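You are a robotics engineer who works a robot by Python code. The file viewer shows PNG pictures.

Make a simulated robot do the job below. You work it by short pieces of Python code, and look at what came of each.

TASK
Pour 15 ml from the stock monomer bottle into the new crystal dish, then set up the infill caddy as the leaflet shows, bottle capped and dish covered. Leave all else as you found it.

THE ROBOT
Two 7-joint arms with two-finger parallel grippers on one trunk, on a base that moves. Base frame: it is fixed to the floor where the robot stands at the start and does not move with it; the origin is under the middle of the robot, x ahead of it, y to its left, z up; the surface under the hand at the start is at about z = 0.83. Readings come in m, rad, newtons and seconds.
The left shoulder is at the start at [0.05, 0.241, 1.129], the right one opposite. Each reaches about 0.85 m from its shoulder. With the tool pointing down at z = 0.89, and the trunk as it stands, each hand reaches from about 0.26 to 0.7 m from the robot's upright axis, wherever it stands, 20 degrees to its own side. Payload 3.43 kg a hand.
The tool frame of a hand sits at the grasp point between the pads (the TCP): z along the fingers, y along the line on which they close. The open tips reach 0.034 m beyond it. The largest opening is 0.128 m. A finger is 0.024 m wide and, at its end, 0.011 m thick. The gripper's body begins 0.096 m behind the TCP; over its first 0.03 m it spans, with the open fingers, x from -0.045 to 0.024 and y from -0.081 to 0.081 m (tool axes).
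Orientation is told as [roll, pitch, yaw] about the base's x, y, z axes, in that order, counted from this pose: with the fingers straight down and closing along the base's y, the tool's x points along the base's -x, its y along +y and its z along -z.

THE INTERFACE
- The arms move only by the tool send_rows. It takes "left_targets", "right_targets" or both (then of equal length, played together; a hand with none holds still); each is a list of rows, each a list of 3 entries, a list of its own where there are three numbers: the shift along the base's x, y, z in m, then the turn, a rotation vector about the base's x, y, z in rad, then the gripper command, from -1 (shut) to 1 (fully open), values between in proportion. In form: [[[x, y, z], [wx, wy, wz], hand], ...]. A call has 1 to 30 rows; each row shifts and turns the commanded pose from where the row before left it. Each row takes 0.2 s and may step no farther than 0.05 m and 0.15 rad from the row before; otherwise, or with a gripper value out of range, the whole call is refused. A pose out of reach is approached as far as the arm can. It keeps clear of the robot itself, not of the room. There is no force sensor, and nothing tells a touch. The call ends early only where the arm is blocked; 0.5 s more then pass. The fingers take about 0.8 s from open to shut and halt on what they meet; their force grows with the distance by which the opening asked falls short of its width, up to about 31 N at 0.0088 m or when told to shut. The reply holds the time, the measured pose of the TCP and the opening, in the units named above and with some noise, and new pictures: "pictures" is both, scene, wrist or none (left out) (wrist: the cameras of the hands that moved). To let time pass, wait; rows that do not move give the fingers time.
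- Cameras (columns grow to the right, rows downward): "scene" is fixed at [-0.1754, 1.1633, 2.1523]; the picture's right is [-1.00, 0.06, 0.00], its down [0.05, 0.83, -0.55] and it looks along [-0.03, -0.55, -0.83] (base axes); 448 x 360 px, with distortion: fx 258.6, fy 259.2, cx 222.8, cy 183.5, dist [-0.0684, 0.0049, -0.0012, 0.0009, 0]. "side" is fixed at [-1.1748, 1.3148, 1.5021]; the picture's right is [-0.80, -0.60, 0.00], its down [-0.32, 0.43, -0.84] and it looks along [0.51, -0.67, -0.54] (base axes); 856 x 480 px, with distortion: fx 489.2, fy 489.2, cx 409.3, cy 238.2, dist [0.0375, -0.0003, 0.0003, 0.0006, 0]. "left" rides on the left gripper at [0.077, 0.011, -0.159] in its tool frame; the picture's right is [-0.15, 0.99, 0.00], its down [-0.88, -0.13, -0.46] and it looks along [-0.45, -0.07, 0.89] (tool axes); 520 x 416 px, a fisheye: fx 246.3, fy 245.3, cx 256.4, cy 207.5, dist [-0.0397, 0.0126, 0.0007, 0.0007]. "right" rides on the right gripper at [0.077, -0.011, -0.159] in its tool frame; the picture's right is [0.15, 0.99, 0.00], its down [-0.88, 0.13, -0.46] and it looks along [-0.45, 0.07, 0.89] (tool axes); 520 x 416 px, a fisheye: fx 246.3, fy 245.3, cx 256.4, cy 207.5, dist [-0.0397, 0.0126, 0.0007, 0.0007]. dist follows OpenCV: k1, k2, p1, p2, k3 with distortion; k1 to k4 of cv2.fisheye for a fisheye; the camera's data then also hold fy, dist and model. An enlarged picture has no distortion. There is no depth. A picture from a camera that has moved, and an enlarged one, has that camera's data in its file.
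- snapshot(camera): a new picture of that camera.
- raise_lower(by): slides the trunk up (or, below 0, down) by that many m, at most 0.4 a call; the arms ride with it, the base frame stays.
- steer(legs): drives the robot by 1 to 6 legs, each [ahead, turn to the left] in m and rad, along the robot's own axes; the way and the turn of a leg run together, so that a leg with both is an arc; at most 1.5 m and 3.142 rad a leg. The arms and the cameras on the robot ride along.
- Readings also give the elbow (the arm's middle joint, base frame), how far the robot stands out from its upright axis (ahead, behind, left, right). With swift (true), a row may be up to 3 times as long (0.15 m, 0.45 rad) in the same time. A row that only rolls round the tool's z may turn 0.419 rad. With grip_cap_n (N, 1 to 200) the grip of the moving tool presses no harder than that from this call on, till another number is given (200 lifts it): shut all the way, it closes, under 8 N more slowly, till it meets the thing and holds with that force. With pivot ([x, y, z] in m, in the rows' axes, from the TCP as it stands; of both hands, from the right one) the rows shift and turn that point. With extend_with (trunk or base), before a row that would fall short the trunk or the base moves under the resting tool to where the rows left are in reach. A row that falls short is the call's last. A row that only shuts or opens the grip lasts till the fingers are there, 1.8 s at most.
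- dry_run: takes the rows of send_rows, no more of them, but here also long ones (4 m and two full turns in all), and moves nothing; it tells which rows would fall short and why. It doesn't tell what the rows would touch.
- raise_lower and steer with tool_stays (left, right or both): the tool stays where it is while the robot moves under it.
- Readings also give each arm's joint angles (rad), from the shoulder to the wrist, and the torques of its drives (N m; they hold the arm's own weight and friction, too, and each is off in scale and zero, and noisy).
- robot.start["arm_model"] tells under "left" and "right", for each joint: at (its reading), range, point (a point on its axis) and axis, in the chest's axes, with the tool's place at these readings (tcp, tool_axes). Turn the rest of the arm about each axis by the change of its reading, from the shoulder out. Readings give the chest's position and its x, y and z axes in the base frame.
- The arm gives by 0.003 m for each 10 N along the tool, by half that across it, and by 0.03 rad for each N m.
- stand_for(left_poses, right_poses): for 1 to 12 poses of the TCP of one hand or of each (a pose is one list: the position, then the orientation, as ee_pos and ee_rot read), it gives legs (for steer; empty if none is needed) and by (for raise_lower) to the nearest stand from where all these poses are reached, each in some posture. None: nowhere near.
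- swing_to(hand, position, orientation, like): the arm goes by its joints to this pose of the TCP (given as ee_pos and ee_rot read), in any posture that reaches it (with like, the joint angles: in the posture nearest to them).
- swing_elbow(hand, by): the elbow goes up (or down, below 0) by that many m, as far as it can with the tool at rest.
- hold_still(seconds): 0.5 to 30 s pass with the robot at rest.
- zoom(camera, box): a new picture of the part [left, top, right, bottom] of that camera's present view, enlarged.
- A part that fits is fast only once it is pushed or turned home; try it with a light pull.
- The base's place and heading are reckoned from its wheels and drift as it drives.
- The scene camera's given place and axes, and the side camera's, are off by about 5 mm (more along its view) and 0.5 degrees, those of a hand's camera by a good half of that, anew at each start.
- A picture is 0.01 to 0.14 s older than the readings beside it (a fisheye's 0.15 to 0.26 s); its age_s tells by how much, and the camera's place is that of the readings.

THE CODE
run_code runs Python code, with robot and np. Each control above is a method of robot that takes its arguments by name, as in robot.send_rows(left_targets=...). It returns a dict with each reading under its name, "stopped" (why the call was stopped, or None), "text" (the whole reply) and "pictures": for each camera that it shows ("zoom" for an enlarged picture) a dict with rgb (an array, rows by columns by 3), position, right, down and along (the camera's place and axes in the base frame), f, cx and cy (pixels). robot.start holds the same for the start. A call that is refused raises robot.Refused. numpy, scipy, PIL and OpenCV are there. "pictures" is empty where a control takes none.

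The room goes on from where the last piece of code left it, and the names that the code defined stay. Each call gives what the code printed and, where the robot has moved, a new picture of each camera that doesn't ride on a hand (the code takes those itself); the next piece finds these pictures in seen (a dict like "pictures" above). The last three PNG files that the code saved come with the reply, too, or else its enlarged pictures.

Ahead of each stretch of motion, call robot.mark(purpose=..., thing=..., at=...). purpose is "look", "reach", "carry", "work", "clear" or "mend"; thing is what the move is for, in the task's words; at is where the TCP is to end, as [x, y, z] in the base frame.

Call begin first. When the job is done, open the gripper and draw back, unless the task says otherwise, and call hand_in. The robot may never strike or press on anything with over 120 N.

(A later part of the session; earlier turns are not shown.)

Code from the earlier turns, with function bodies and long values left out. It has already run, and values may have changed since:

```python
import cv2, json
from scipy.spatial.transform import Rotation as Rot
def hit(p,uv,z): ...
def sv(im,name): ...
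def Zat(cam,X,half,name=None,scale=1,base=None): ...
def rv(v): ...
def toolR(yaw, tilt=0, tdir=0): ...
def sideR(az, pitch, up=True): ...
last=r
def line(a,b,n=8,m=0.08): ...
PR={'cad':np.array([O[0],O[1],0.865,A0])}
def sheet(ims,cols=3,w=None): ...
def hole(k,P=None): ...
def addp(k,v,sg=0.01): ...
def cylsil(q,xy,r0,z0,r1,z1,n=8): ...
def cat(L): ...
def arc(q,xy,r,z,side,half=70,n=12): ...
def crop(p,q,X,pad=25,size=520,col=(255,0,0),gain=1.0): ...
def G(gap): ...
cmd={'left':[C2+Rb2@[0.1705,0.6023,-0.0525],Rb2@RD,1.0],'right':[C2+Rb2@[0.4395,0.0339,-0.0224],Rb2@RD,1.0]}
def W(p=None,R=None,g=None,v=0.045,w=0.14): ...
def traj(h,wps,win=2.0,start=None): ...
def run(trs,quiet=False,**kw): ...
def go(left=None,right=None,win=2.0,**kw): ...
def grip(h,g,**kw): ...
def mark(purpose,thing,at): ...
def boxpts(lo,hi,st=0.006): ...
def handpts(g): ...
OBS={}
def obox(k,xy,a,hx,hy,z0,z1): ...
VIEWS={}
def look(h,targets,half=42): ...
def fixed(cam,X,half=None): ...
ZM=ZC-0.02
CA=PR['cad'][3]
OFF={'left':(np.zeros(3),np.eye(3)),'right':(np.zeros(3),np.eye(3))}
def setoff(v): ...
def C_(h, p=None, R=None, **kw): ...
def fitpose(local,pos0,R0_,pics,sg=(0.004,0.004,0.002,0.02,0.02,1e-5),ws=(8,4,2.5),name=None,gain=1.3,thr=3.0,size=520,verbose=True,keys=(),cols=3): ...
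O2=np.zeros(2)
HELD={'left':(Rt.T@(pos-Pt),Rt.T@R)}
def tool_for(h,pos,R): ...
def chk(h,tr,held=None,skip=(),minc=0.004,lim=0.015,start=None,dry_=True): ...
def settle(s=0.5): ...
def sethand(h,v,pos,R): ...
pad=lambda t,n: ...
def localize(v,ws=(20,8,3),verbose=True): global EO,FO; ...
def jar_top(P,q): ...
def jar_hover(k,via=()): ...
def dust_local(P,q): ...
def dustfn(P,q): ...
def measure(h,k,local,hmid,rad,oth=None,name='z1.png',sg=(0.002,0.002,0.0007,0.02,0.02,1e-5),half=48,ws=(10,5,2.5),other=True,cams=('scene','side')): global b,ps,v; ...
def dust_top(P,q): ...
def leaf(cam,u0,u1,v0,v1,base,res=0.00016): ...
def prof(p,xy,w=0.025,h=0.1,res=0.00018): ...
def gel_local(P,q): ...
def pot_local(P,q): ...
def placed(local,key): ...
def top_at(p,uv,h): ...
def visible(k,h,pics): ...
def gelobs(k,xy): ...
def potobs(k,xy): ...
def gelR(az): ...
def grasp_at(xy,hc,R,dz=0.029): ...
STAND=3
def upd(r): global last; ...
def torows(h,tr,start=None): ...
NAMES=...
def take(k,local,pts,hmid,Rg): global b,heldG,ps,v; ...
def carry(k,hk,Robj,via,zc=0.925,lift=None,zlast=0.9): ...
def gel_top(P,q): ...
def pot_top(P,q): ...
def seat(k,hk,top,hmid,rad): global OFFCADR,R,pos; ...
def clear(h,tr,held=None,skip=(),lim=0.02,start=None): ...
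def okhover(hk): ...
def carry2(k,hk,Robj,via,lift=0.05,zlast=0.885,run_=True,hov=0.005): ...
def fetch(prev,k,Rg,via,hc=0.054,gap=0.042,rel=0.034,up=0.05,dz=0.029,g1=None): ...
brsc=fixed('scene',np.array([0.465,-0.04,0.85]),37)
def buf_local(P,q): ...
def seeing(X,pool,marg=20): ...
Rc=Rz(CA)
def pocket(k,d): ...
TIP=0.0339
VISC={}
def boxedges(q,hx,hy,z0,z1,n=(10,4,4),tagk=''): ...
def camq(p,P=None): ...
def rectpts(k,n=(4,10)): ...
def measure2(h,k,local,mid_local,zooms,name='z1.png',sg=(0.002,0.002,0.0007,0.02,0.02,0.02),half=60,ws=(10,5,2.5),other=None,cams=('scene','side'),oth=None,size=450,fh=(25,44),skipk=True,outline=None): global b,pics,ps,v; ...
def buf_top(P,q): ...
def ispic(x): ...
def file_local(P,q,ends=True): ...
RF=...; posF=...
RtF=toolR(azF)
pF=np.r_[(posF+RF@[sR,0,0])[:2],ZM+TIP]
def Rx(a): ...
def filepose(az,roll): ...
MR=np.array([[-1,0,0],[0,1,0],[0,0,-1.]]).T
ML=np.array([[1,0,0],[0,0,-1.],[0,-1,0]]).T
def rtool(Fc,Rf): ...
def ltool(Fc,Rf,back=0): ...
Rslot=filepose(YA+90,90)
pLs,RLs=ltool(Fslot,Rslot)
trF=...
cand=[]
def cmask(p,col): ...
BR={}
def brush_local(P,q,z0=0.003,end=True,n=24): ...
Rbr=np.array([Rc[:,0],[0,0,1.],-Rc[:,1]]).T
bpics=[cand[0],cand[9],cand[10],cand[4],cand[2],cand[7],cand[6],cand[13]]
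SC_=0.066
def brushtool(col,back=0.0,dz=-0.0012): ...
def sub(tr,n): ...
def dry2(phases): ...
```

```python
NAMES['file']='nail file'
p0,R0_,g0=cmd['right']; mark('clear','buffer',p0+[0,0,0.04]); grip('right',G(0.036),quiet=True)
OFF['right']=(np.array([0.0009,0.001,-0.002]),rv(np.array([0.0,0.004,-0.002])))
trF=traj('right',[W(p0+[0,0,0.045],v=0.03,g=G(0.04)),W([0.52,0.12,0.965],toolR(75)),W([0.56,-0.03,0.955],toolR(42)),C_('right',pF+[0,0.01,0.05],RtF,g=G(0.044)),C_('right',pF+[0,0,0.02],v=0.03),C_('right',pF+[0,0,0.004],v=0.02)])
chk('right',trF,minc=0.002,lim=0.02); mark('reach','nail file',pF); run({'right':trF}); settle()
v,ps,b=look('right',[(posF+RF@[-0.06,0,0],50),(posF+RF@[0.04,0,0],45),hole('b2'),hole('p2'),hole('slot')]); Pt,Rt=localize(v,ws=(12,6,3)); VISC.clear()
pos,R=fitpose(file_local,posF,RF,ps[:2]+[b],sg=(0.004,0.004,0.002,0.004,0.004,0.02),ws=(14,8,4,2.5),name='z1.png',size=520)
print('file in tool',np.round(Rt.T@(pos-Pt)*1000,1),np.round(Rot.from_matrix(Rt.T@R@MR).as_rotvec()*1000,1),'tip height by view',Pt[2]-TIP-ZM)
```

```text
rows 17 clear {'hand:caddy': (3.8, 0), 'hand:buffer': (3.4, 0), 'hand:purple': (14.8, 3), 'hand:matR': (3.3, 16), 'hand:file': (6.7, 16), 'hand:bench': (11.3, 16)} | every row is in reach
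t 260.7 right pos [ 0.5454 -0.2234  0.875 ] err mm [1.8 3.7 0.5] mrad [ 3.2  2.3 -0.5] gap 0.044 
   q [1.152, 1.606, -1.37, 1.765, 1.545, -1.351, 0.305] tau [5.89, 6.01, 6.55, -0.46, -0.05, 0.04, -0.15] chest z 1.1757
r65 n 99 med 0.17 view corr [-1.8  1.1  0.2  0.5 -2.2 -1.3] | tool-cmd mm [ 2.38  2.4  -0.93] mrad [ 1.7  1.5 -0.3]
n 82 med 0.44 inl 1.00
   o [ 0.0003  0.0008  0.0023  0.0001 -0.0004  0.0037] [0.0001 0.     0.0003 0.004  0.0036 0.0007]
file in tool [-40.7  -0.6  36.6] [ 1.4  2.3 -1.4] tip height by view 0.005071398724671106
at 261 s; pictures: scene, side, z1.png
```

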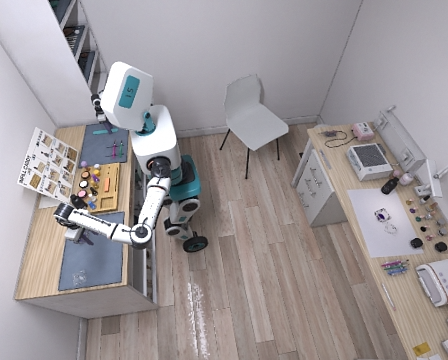

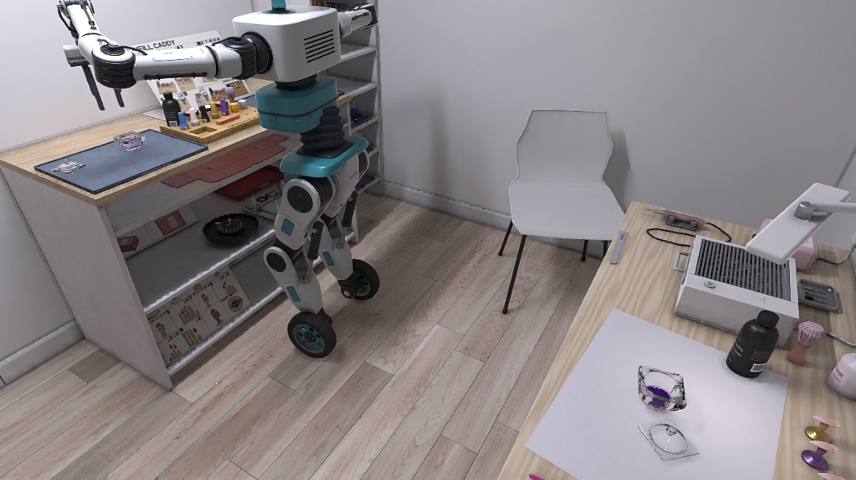

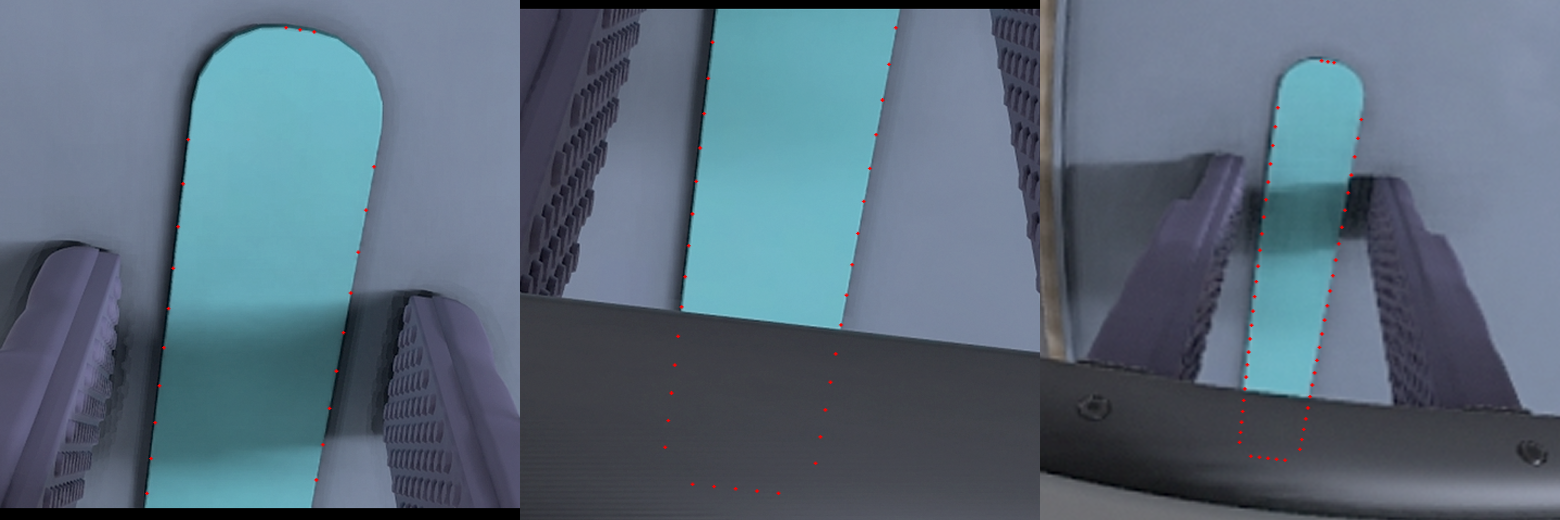

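```python
addp('file',[0.089,0.014,0.0032],[0.001,0.0005,1e-5])
go(right=[W(cmd['right'][0]+[0,-0.0005,-0.006],v=0.006,g=G(0.038))],win=1.0)
grip('right',-1,grip_cap_n=20); settle()
v,ps,b=look('right',[(posF+RF@[-0.06,0,0],50),(posF+RF@[0.04,0,0],45),hole('b2'),hole('p2'),hole('slot')]); Pt,Rt=localize(v,ws=(12,6,3)); VISC.clear()
pos,R=fitpose(file_local,posF,RF,ps[:2]+[b],sg=(0.004,0.004,0.002,0.004,0.004,0.02),ws=(14,8,4,2.5),name='z1.png',size=520)
print('file in tool',np.round(Rt.T@(pos-Pt)*1000,1),np.round(Rot.from_matrix(Rt.T@R@MR).as_rotvec()*1000,1),'tip height by view',Pt[2]-TIP-ZM)
```

```text
t 262.0 right pos [ 0.5451 -0.2245  0.8727] err mm [1.5 3.1 4.2] mrad [ 0.4  0.  -2.5] gap 0.0389 
   q [1.145, 1.6, -1.372, 1.756, 1.541, -1.344, 0.304] tau [4.35, 4.02, 4.15, -0.67, 0.04, 0.31, -0.29] chest z 1.1749
t 263.0 right pos [ 0.5447 -0.2241  0.8727] err mm [1.1 3.5 4.2] mrad [ 1.   4.1 -2.5] gap 0.0269 
   q [1.145, 1.599, -1.372, 1.756, 1.541, -1.347, 0.305] tau [3.78, 3.74, 4.39, -0.55, -0.03, 0.5, -0.22] chest z 1.1748
r66 n 94 med 0.17 view corr [-0.8 -0.1 -0.9  0.6 -2.5 -0.4] | tool-cmd mm [2.19 2.1  2.26] mrad [-0.9  2.5 -2.7]
n 80 med 0.46 inl 0.96
   o [-0.0004  0.0006 -0.0004  0.     -0.0003  0.0034] [0.0001 0.     0.0003 0.004  0.0036 0.0007]
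file in tool [-40.3   0.2  36.5] [-1.   1.1 -3.5] tip height by view 0.00226403451147561
at 264 s; pictures: scene, side, z1.png
```

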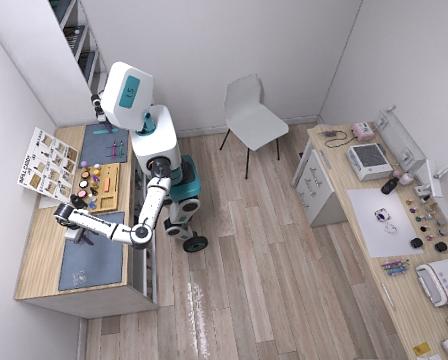

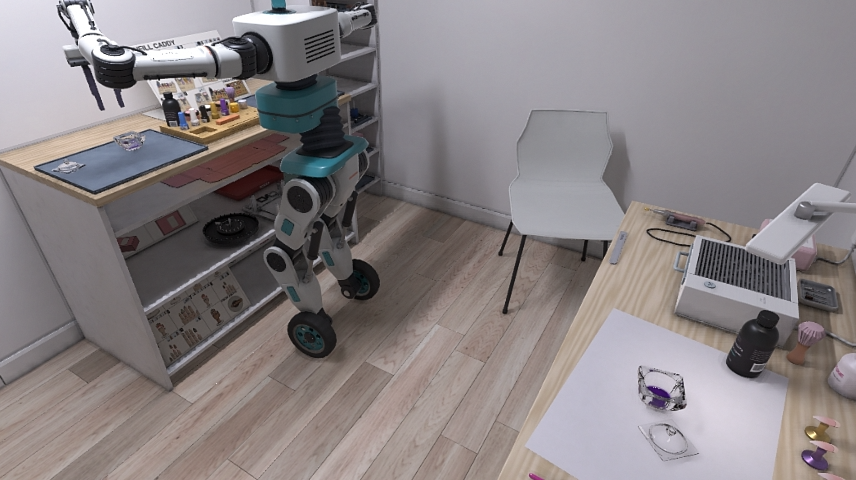

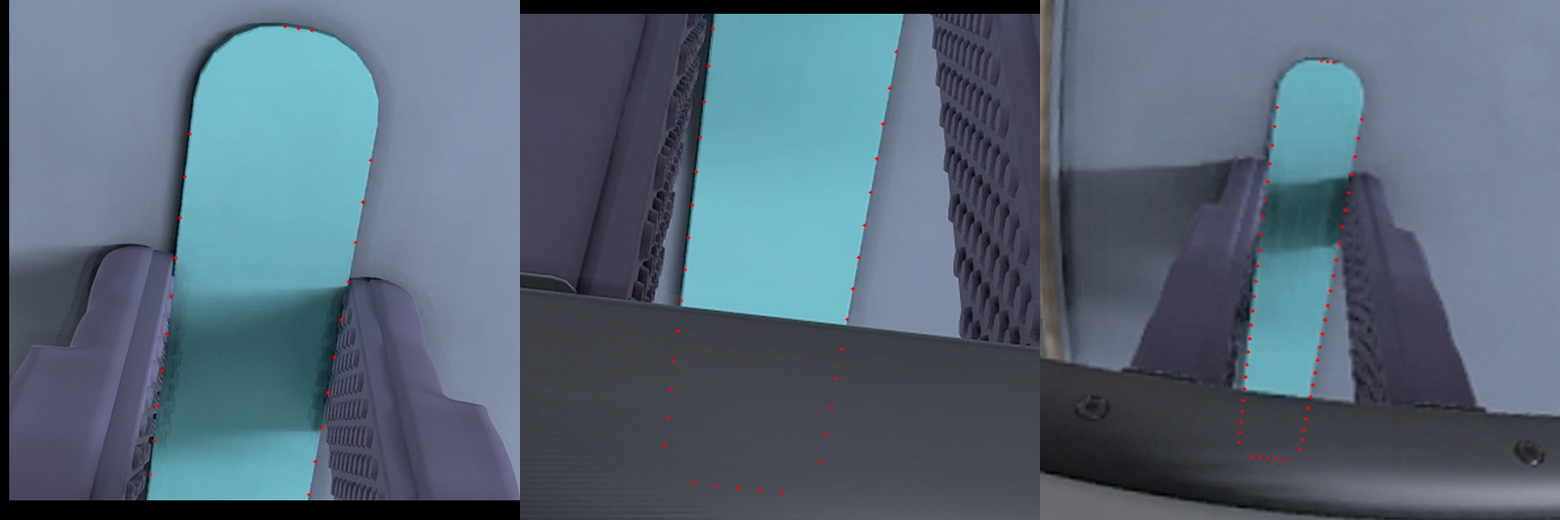

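```python
HELD['right']=(Rt.T@(pos-Pt),Rt.T@R); OBSfile=OBS.pop('file')
FILEP=boxpts(np.array([-0.089,-0.014,0]),np.array([0.089,0.014,0.0032])); heldG=FILEP@HELD['right'][1].T+HELD['right'][0]
Fc=np.array([0.495,0.19,0.99]); azH,rollH=28,52; Rf=filepose(azH,rollH)
OFF['right']=(np.array([0.0015,0.001,-0.0015]),np.eye(3)); print('OFF left',OFF['left'][0])
pr,Rr=tool_for('right',Fc,Rf); pl,Rl=ltool(Fc,Rf,0.022)
p0=cmd['right'][0]
t1=traj('right',[W(p0+[0,0,0.02],v=0.012)],win=1.0)
t2=traj('right',[W(p0+[0,0,0.06]),W([0.555,-0.06,0.985],tool_for('right',Fc,filepose(14,20))[1],v=0.035),C_('right',pr,Rr,v=0.025,w=0.08)],start=t1[-1])
tl=traj('left',[W([0.46,0.52,1.075],toolR(-65,10,-75),g=G(0.03)),W([0.48,0.37,1.075],toolR(-115,24,-65)),C_('left',*ltool(Fc,Rf,0.06)),C_('left',pl,Rl,v=0.025)])
print(len(t2),len(tl)); print(clear('right',t1+t2,heldG,skip=('held:matR','held:bench','hand:matR','hand:bench'),lim=0.03)); print(clear('left',tl,lim=0.04))
from scipy.spatial import cKDTree
def mutual(tl,tr,heldR=None,heldL=None):
    n=max(len(tl),len(tr)); out=[]
    for (pl_0,Rl_0,gl),(pr_0,Rr_0,gr) in zip(pad(tl,n),pad(tr,n)):
        A=handpts(gl) if heldL is None else np.vstack([handpts(gl),heldL]); B_=handpts(gr) if heldR is None else np.vstack([handpts(gr),heldR])
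        out.append(cKDTree(pl_0+A@Rl_0.T).query(pr_0+B_@Rr_0.T)[0].min())
    return np.round(np.array(out)*1000).astype(int)
t2g=[[p,R_,G(0.027)] for p,R_,_ in t2]; print(mutual(tl,t2g,heldG))
txt=dry2([(None,t1,1),(tl,t2,22)]); print(txt[:300]); assert txt.startswith('every')
```

```text
OFF left [ 0.0007 -0.0001 -0.0012]
17 21
{}
{}
[769 741 699 655 610 566 527 490 443 391 336 282 228 177 128  91  71  54  33  20  18]
every row is in reach
at 264 s; pictures: scene, side
```

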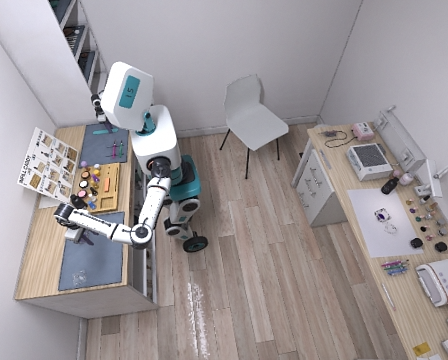

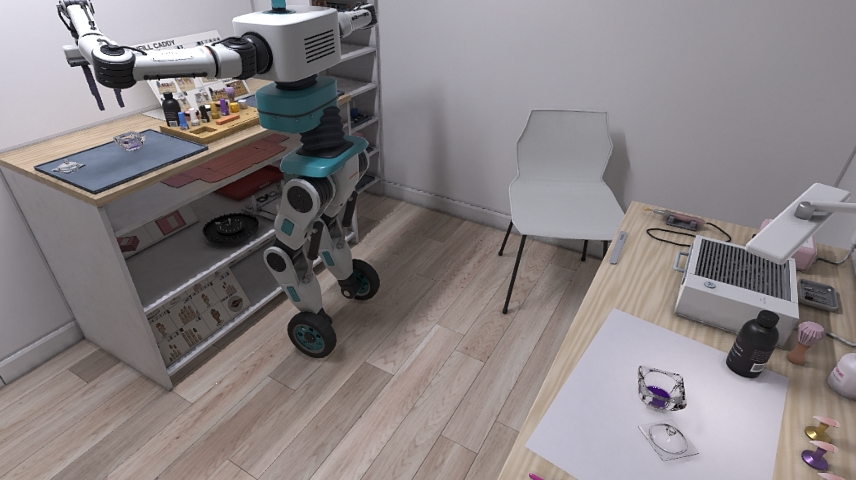

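```python
mark('carry','nail file',pr); run({'right':t1}); assert abs(last['right_finger_gap']-0.0269)<0.001,'slipped'
run({'left':tl,'right':t2}); settle()
vr_,psr,br_=look('right',[(Fc+Rf@[-0.06,0,0],50),(Fc+Rf@[0.02,0.01,0],50),hole('b1'),hole('b2'),hole('slot'),hole('dish')]); localize(vr_)
vl_,psl,bl_=look('left',[(Fc+Rf@[0.06,0,0],50),(Fc+Rf@[-0.02,0.01,0],50),hole('b1'),hole('b2'),hole('slot'),hole('slot')+Rc@[0,-0.07,0]]); localize(vl_)
fx_=[fixed('scene',Fc,25),fixed('side',Fc,60)]
sv(sheet([cv2.resize(p['rgb'],(480,int(480*p['rgb'].shape[0]/p['rgb'].shape[1]))) if False else crop(p,camq(p),FILEP@Rf.T+Fc,40,480,col=None,gain=1.2) for p in psr[:2]+[br_]+psl[:2]+[bl_]+fx_],4),'z1.png')
```

```text
t 264.6 right pos [ 0.5457 -0.2242  0.889 ] err mm [2.1 3.4 0.5] mrad [ 1.   4.1 -2.5] gap 0.0269 
   q [1.164, 1.611, -1.34, 1.768, 1.552, -1.395, 0.305] tau [6.12, 4.8, 6.69, -0.66, -0.09, -0.09, -0.21] chest z 1.1756
t 269.2 left pos [0.474  0.2243 1.042 ] err mm [-2.8  1.2  0.4] mrad [-3.8  2.9 -3.1] gap 0.0306 
   q [1.494, 0.459, -1.307, 2.046, 1.442, -1.162, -1.295] tau [16.18, 0.75, 8.34, 0.19, -0.22, 0.78, -0.04] chest z 1.1752
t 269.2 right pos [0.4735 0.148  1.0143] err mm [2.1 3.3 0.4] mrad [ 3.   3.7 -0.7] gap 0.0269 
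   q [1.257, 1.161, -1.246, 1.943, 2.292, -1.23, 0.393] tau [9.61, 1.99, 6.72, -0.81, 0.76, 0.41, -0.23] chest z 1.1752
r67 n 137 med 0.29 view corr [-2.3  0.6 -0.9  0.4 -3.7 -2.4] | tool-cmd mm [ 3.01 -0.06 -1.48] mrad [-0.1  5.9  0.2]
l68 n 136 med 0.16 view corr [ 1.7 -0.  -0.4  1.1 -0.3 -0.8] | tool-cmd mm [-2.01  1.08  0.14] mrad [-0.9  1.9 -3.2]
at 270 s; pictures: scene, side, z1.png
```

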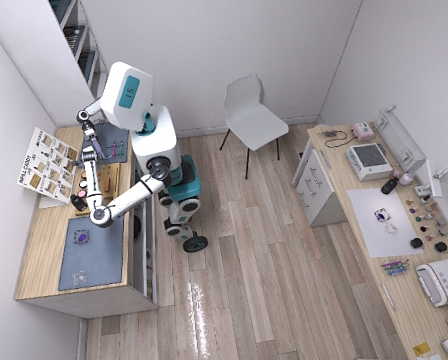

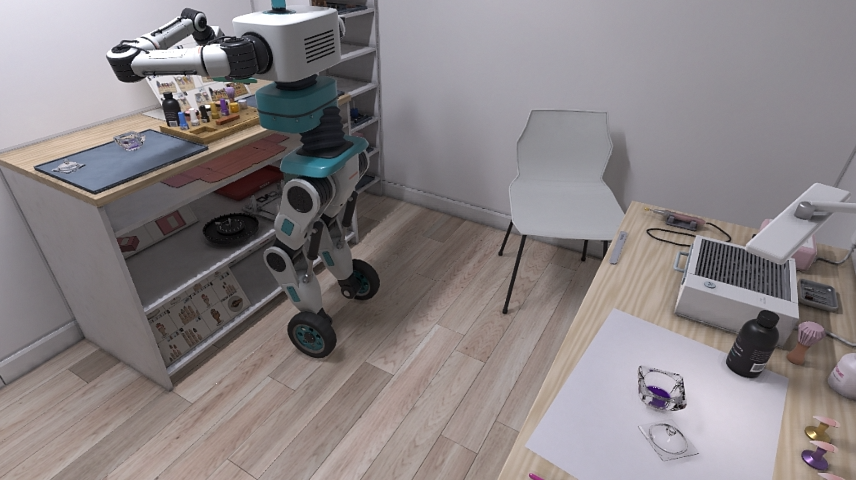

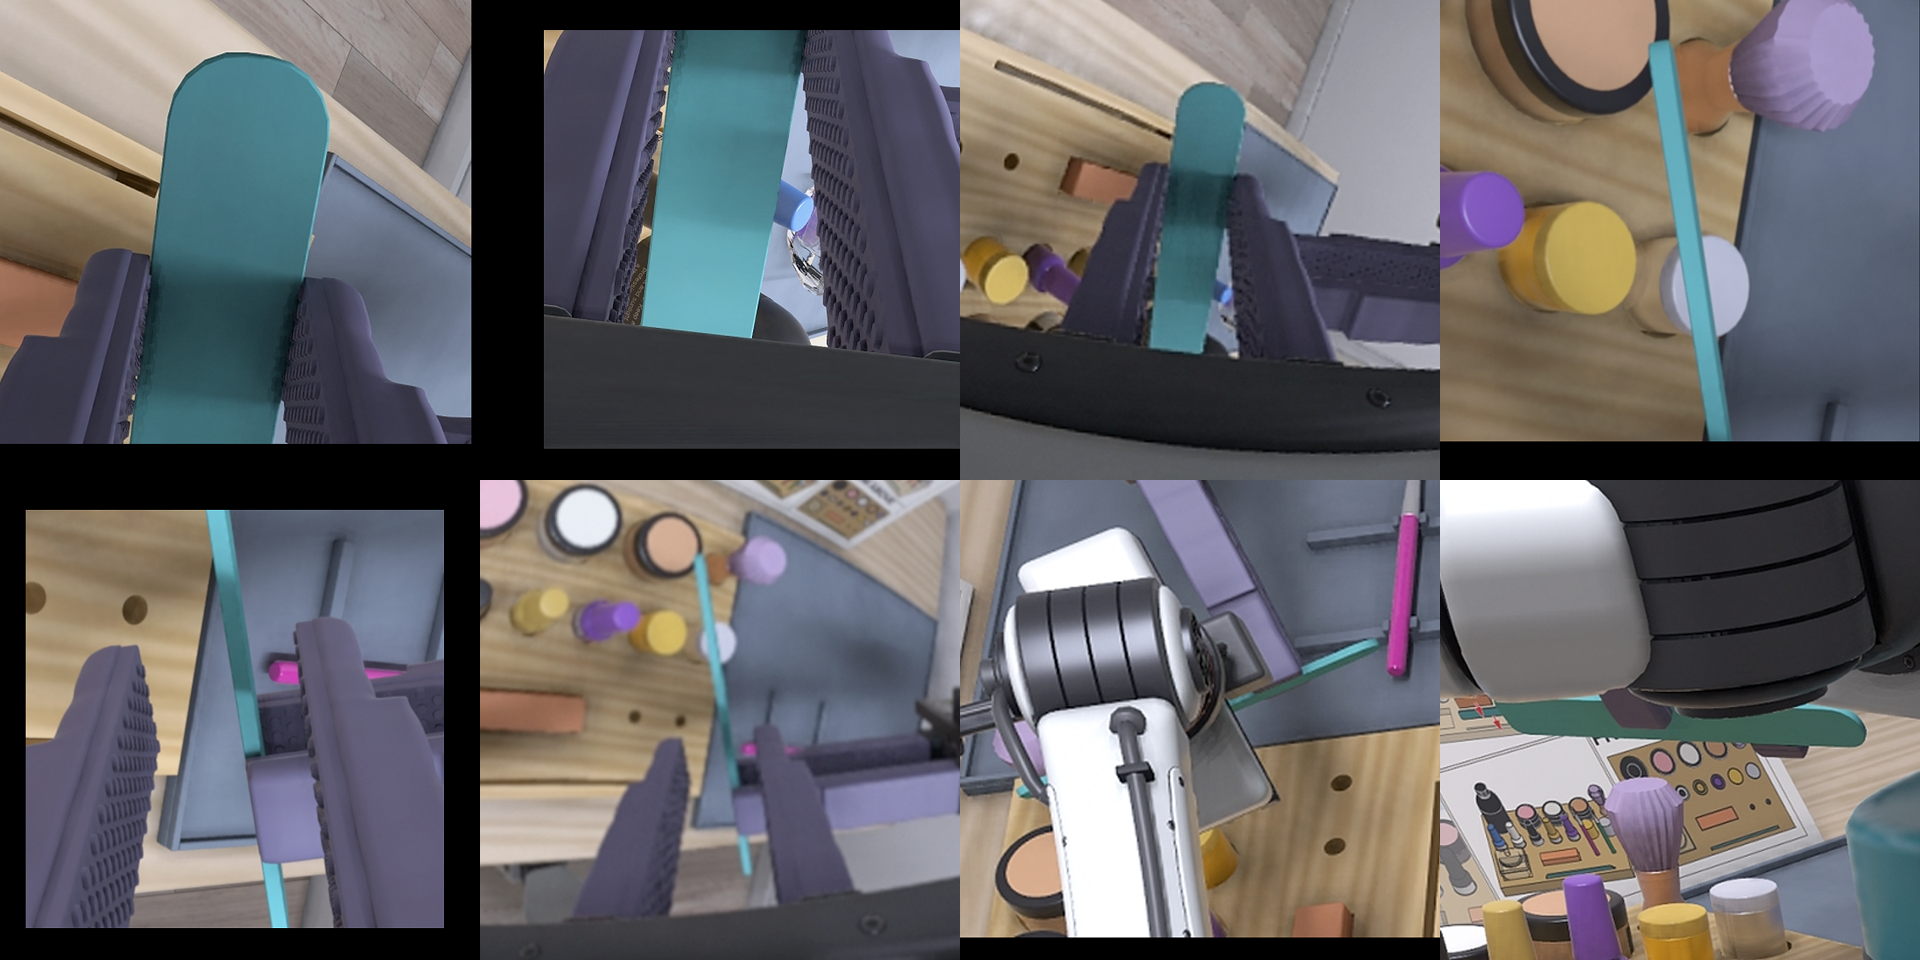

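```python
Ptr,Rtr=VIEWS[vr_]['tool']; Ptl,Rtl=VIEWS[vl_]['tool']; hp,hR=HELD['right']; VISC.clear()
addp('file',[0.089,0.014,0.0032],[0.0005,0.0003,0.0005])
pics=psr[:2]+psl[:2]+[bl_]+fx_
pos,R=fitpose(file_local,Ptr+Rtr@hp,Rtr@hR,pics,sg=(0.003,0.003,0.003,0.03,0.03,0.03),ws=(10,5,3,2),name='z1.png',size=480,cols=4,keys=['file'])
def rel(Pt_,Rt_,pos,R,M): return np.round(Rt_.T@(pos+R@[0,0,0.0016]-Pt_)*1000,2),np.round(Rot.from_matrix(Rt_.T@R@M).as_rotvec()*1000,1)
print('in left tool',rel(Ptl,Rtl,pos,R,ML),'in right tool',rel(Ptr,Rtr,pos,R,MR))
VISC.clear(); pos2,R2_=fitpose(file_local,pos,R,psl[:2]+[bl_],sg=(0.002,0.002,0.002,0.01,0.01,0.01),ws=(5,3,2)); print('left cam only',rel(Ptl,Rtl,pos2,R2_,ML))
```

```text
n 293 med 0.44 inl 0.88
   o [-0.0005 -0.0004  0.     -0.0002 -0.0003 -0.0017] [0.0001 0.     0.     0.0015 0.0009 0.0006]
   file [0.0889 0.014  0.0038] [0.0001 0.     0.    ]
in left tool (array([ 2.05,  2.19, 66.35]), array([ 2.9, -3. , -3.2])) in right tool (array([-39.69,   0.09,  34.76]), array([-0.6, -0.4, -2.6]))
n 144 med 0.56 inl 0.93
   o [-0.0002  0.0002  0.0004 -0.0002  0.0018 -0.0015] [0.0006 0.0008 0.0013 0.004  0.0067 0.0054]
left cam only (array([ 1.93,  2.2 , 65.88]), array([ 3.5, -5.2, -3. ]))
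at 270 s; pictures: z1.png
```

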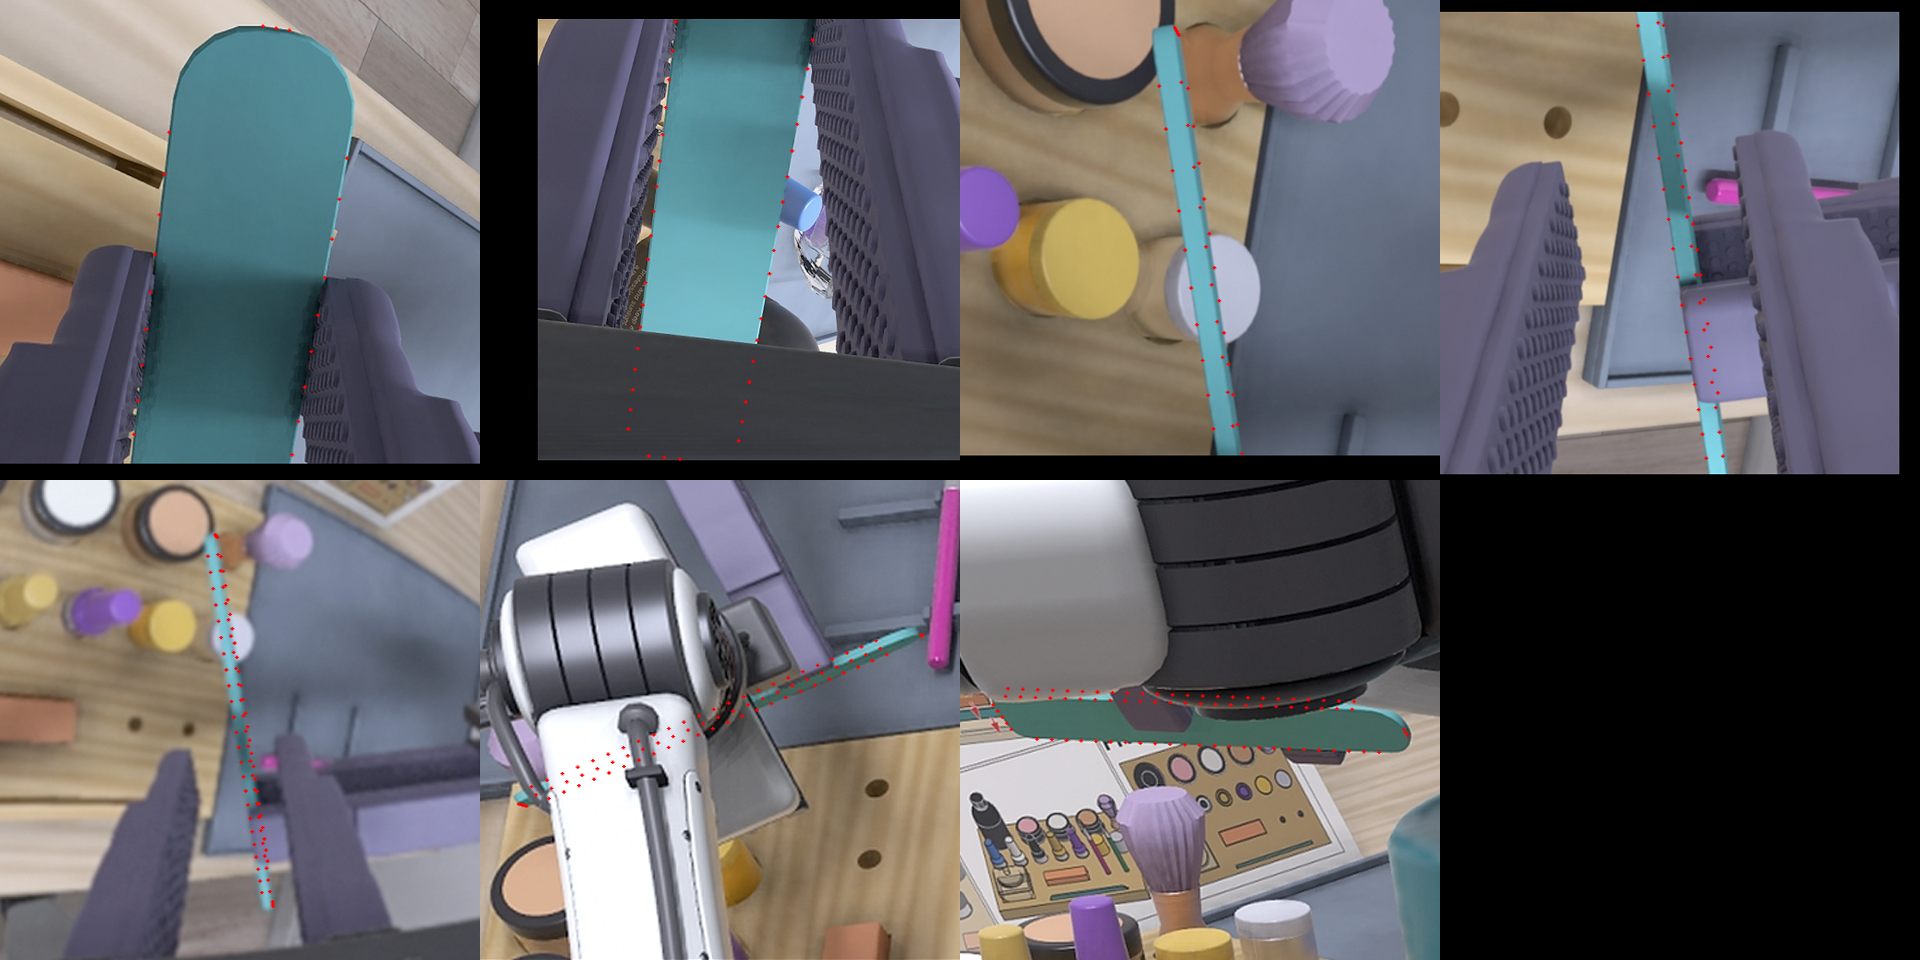

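```python
gl=last['left_finger_gap']; 
def tipbox(P_,R_,gap,tip=TIP,L=0.02):
    out=[]
    for s in(1,-1):
        y0,y1=s*gap/2,s*(gap/2+0.011)
        C=[(-0.0117,y0),(0.0117,y0),(0.0117,y1),(-0.0117,y1)]
        for i in range(4):
            out.append(line(np.r_[C[i],tip],np.r_[C[(i+1)%4],tip],6,0.0)[0]); out.append(line(np.r_[C[i],tip],np.r_[C[i],tip-L],5,0.0)[0])
    return np.vstack(out)@R_.T+P_
TB=tipbox(Ptl,Rtl,gl); ctip=Ptl+Rtl@[0,0,TIP]
zr=Zat('right',Ptl+Rtl@[0,0,0.025],40,base=br_); zr['view']=vr_; zr['stand']=STAND
zl=Zat('left',ctip,40,base=bl_); zl['view']=vl_; zl['stand']=STAND
zs_=fixed('side',ctip,55)
sv(np.hstack([crop(p,camq(p),TB,12,620,gain=1.8) for p in [zr,zl,zs_]]),'z1.png')
```

```text
at 270 s; pictures: z1.png
```

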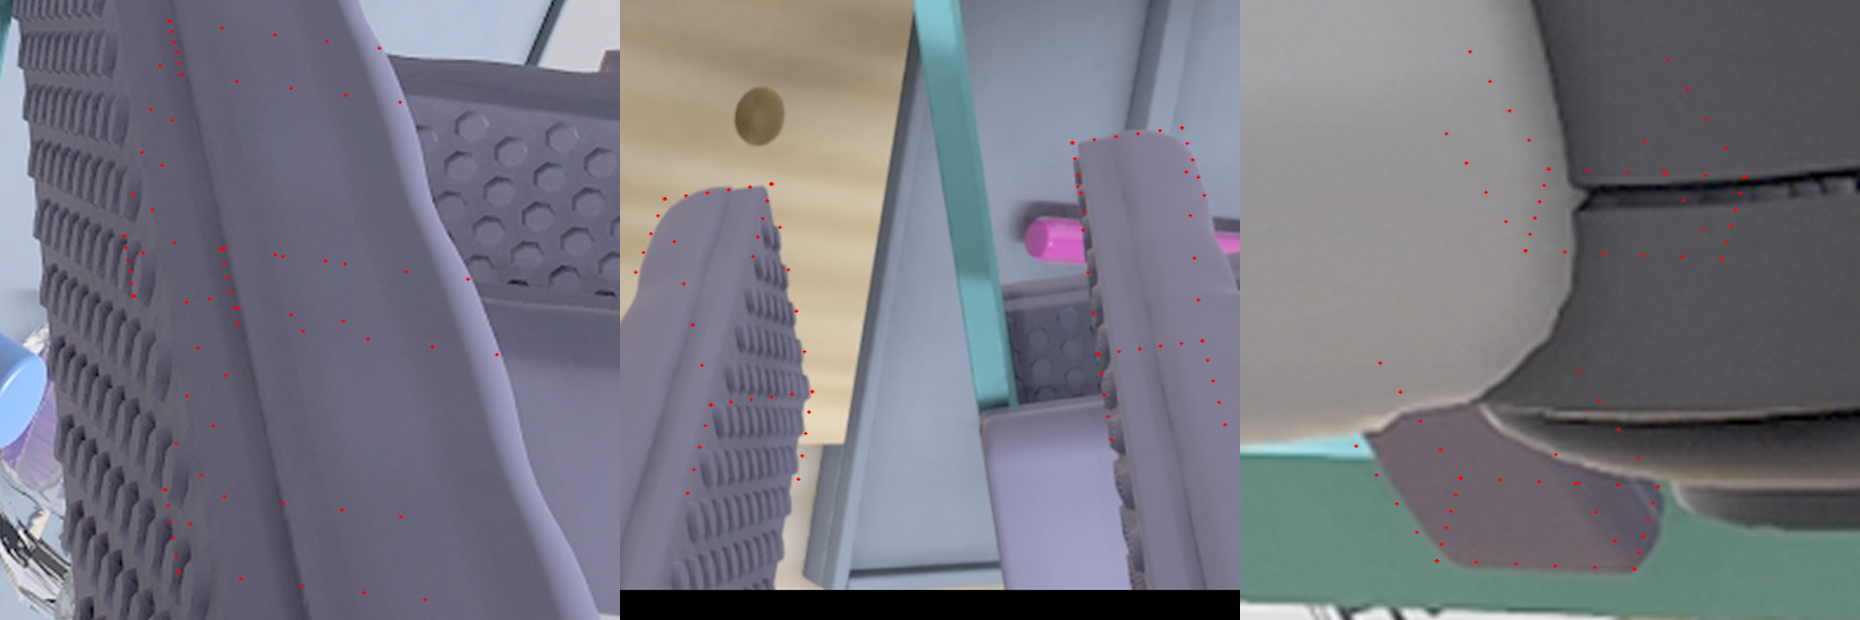

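```python
TF=0.0039; addp('file',[0.089,0.014,TF],[0.0005,0.0003,1e-5]); FILEP=boxpts(np.array([-0.089,-0.014,0]),np.array([0.089,0.014,TF]))
def rel(Pt_,Rt_,pos,R,M): return np.round(Rt_.T@(pos+R@[0,0,TF/2]-Pt_)*1000,2),np.round(Rot.from_matrix(Rt_.T@R@M).as_rotvec()*1000,1)
setoff(vl_); pl=pos+R@[0,0.0412,TF/2]; Rl=R@ML
mark('reach','nail file',pl); go(left=[C_('left',pl,Rl,g=G(0.018),v=0.012)],win=1.0); settle()
def handover_look():
    global vl_,psl,bl_,Ptl,Rtl,pos,R,pics
    vl_,psl,bl_=look('left',[(Fc+Rf@[0.06,0,0],50),(Fc+Rf@[-0.01,0.01,0],50),hole('b1'),hole('b2'),hole('slot'),hole('slot')+Rc@[0,-0.07,0]]); Ptl,Rtl=localize(vl_); VISC.clear()
    pics=psl[:2]+[fixed('side',Fc,60)]
    for X in [Fc+Rf@[-0.06,0,0],Fc+Rf@[0.02,0.01,0]]:
        z_=Zat('right',X,50,base=br_); z_['view']=vr_; z_['stand']=STAND; pics.append(z_)
    pos,R=fitpose(file_local,pos,R,pics,sg=(0.002,0.002,0.002,0.02,0.02,0.02),ws=(8,5,3,2),name='z1.png',size=390,cols=5)
    print('in left tool',rel(Ptl,Rtl,pos,R,ML))
handover_look()
```

```text
t 270.6 left pos [0.4852 0.211  1.0243] err mm [-1.7  2.5  0.8] mrad [-4.4 -2.3 -1.7] gap 0.0184 
   q [1.464, 0.412, -1.342, 1.997, 1.389, -1.136, -1.3] tau [16.81, -0.27, 8.43, 0.47, -0.2, 0.78, -0.04] chest z 1.1752
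l69 n 114 med 0.21 view corr [ 2.2  0.7  1.5  1.3 -2.  -0.6] | tool-cmd mm [-1.39  1.6  -0.16] mrad [-0.5 -2.4 -2.7]
n 157 med 0.37 inl 0.86
   o [0.     0.     0.0001 0.0023 0.0017 0.0007] [0.0001 0.     0.     0.0013 0.0009 0.0006]
in left tool (array([-0.89,  0.29, 41.03]), array([ 4.5, -3.3, -2.9]))
at 271 s; pictures: scene, side, z1.png
```

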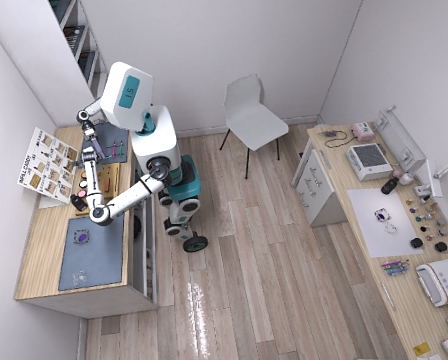

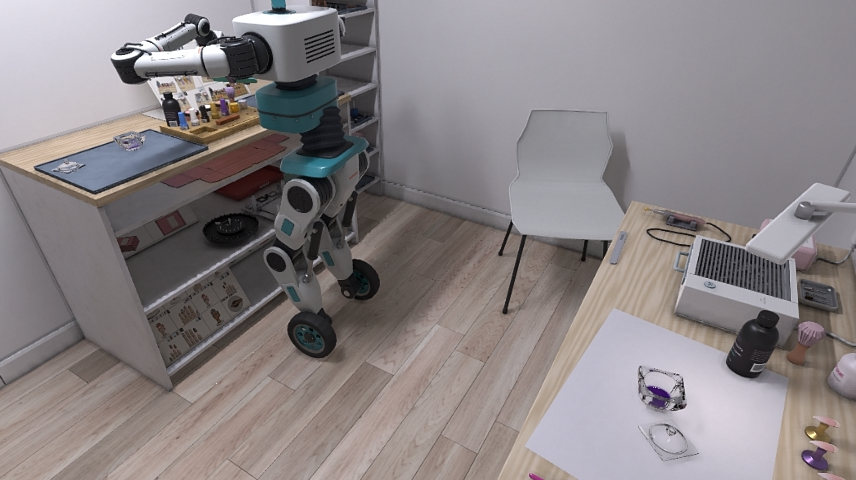

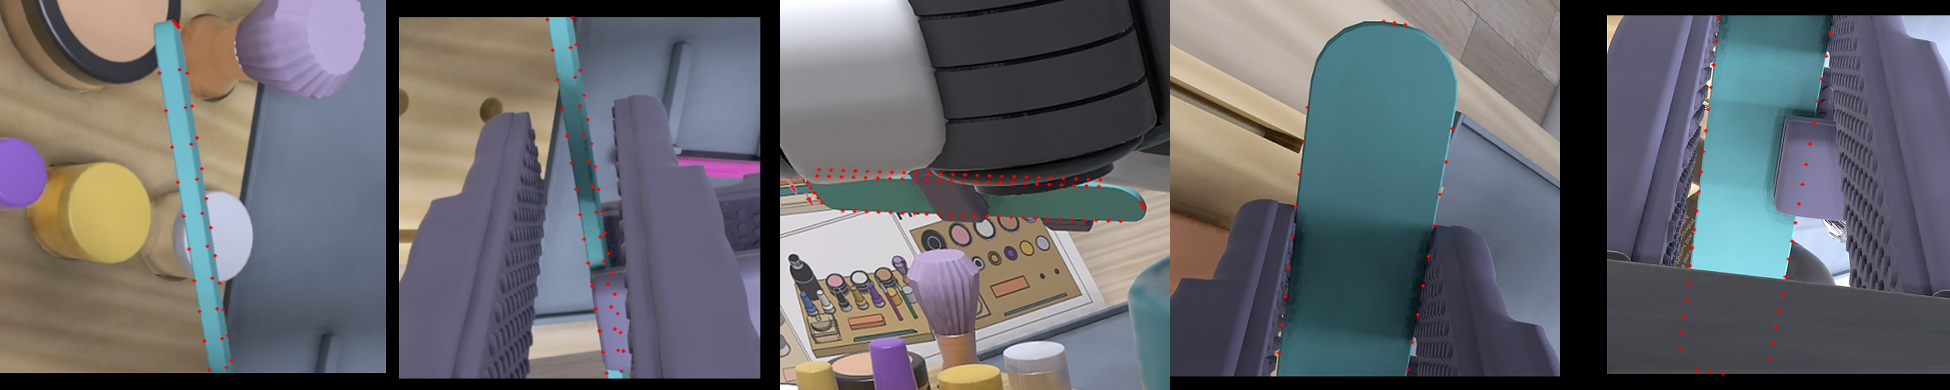

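```python
grip('left',-1,grip_cap_n=25); settle(); handover_look(); print(last['left_finger_gap'],last['right_finger_gap'])
sv(np.hstack([pics[1]['rgb'],pics[4]['rgb']]),'z2.png')
```

```text
t 271.9 left pos [0.4851 0.2108 1.0247] err mm [-1.8  2.3  1.2] mrad [-4.6  6.6 -4.7] gap 0.003 
   q [1.466, 0.41, -1.34, 1.99, 1.401, -1.14, -1.302] tau [16.89, 0.3, 8.75, 0.63, -0.16, 0.69, -0.05] chest z 1.1751
l70 n 144 med 0.18 view corr [ 0.7  0.1 -0.4  0.9 -0.1 -0.3] | tool-cmd mm [-1.11  1.91  0.56] mrad [-2.4  5.9 -4.4]
n 143 med 0.43 inl 0.86
   o [-0.0001  0.0002 -0.0001 -0.0016 -0.0006 -0.0006] [0.0001 0.     0.     0.0016 0.001  0.0007]
in left tool (array([-0.97, -0.17, 41.69]), array([0.5, 3.7, 1.2]))
0.0027 0.0269
at 272 s; pictures: scene, side, z1.png, z2.png
```

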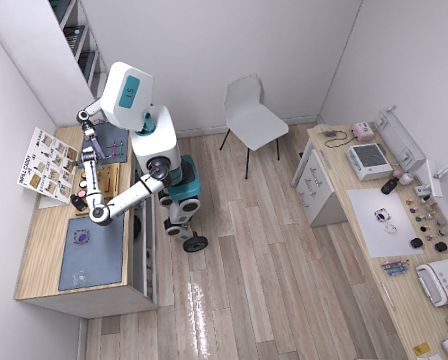

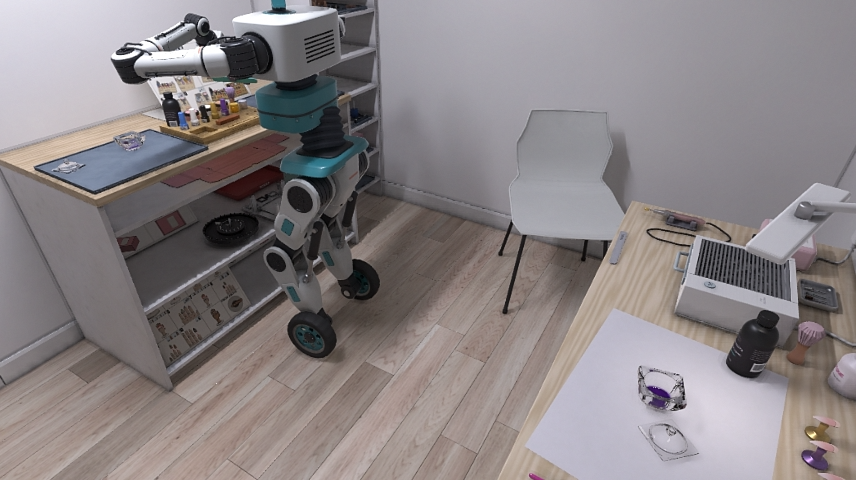

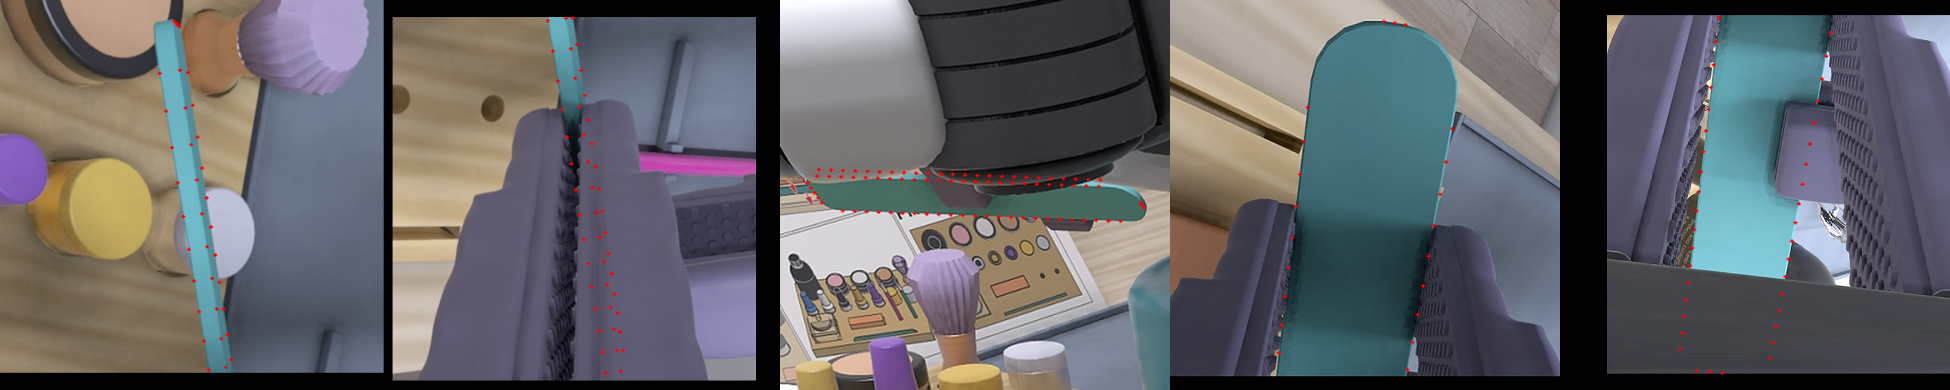

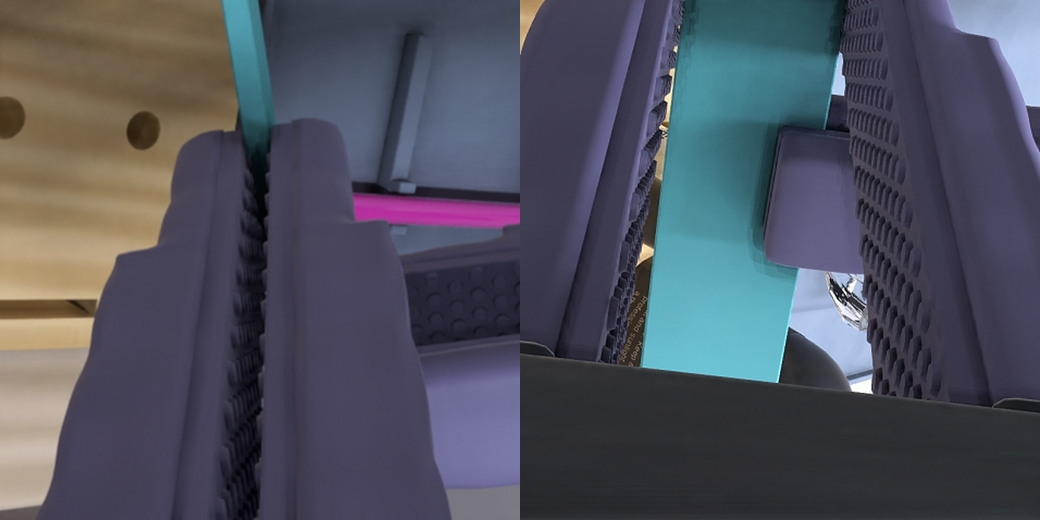

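```python
sethand('left',vl_,pos,R); heldL=FILEP@HELD['left'][1].T+HELD['left'][0]
TIPR=0.0365
def brushtool(col,back=0.0,dz=-0.001):
    pos_,R_,_=BR[col]; Rt_=sideR(95.3,45,up=True); c=np.r_[(pos_+R_[:,2]*SC_)[:2],0.8469+dz]
    return c-(TIPR+back)*Rt_[:,2],Rt_
OBS.pop('brushes',None)
for col in BR:
    pos_,R_,_=BR[col]; obox('br_'+col,(pos_+R_[:,2]*0.085)[:2],CA,0.0047,0.085,0.842,0.852)
for i,s_ in enumerate([0.038,0.118]): obox('bar%d'%i,(BR['pink'][0]+BR['pink'][1][:,2]*s_)[:2]+Rc[:2,:2]@[0.003,0],CA,0.066,0.0045,ZM,0.849)
def fileat(zb): return hole('slot')+[0,0,zb+0.014]-Rslot@[0,0,TF/2],Rslot      # lower edge zb above the caddy top
OFF['left']=(np.array([-0.001,0.0012,-0.0005]),np.eye(3)); OFF['right']=(np.array([0.0015,0.001,-0.0018]),np.eye(3))
pr0,Rr0,_=cmd['right']; stR=[pr0,Rr0,G(0.04)]
t3=traj('right',[W(pr0-0.04*Rr0[:,2],v=0.02),C_('right',*brushtool('pink',0.075),g=G(0.028),w=0.145),C_('right',*brushtool('pink',0.03),v=0.025)],start=stR)
pl0=cmd['left'][0]
tl2=[list(cmd['left'])]*3+traj('left',[C_('left',*tool_for('left',*fileat(0.05))),C_('left',*tool_for('left',*fileat(0.005)),v=0.015)])
print(len(t3),len(tl2),clear('right',t3,lim=0.03,start=stR),clear('left',tl2,heldL,lim=0.03)); print(mutual([[p,R_,G(0.003)] for p,R_,_ in tl2],t3,None,heldL)); print(dry2([(tl2,t3,22)])[:400])
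```

```text
19 17 {'hand:br_pink': (12.3, 18), 'hand:br_green': (16.4, 18), 'hand:bar1': (19.4, 18), 'hand:matR': (25.4, 18)} {'held:gold': (23.5, 7), 'held:caddy': (5.0, 16), 'hand:caddy': (26.1, 16)}
[  3  16  29  40  51  60  67  76  86  99 114 130 149 167 185 193 186 174 169]
every row is in reach
at 272 s; pictures: scene, side
```

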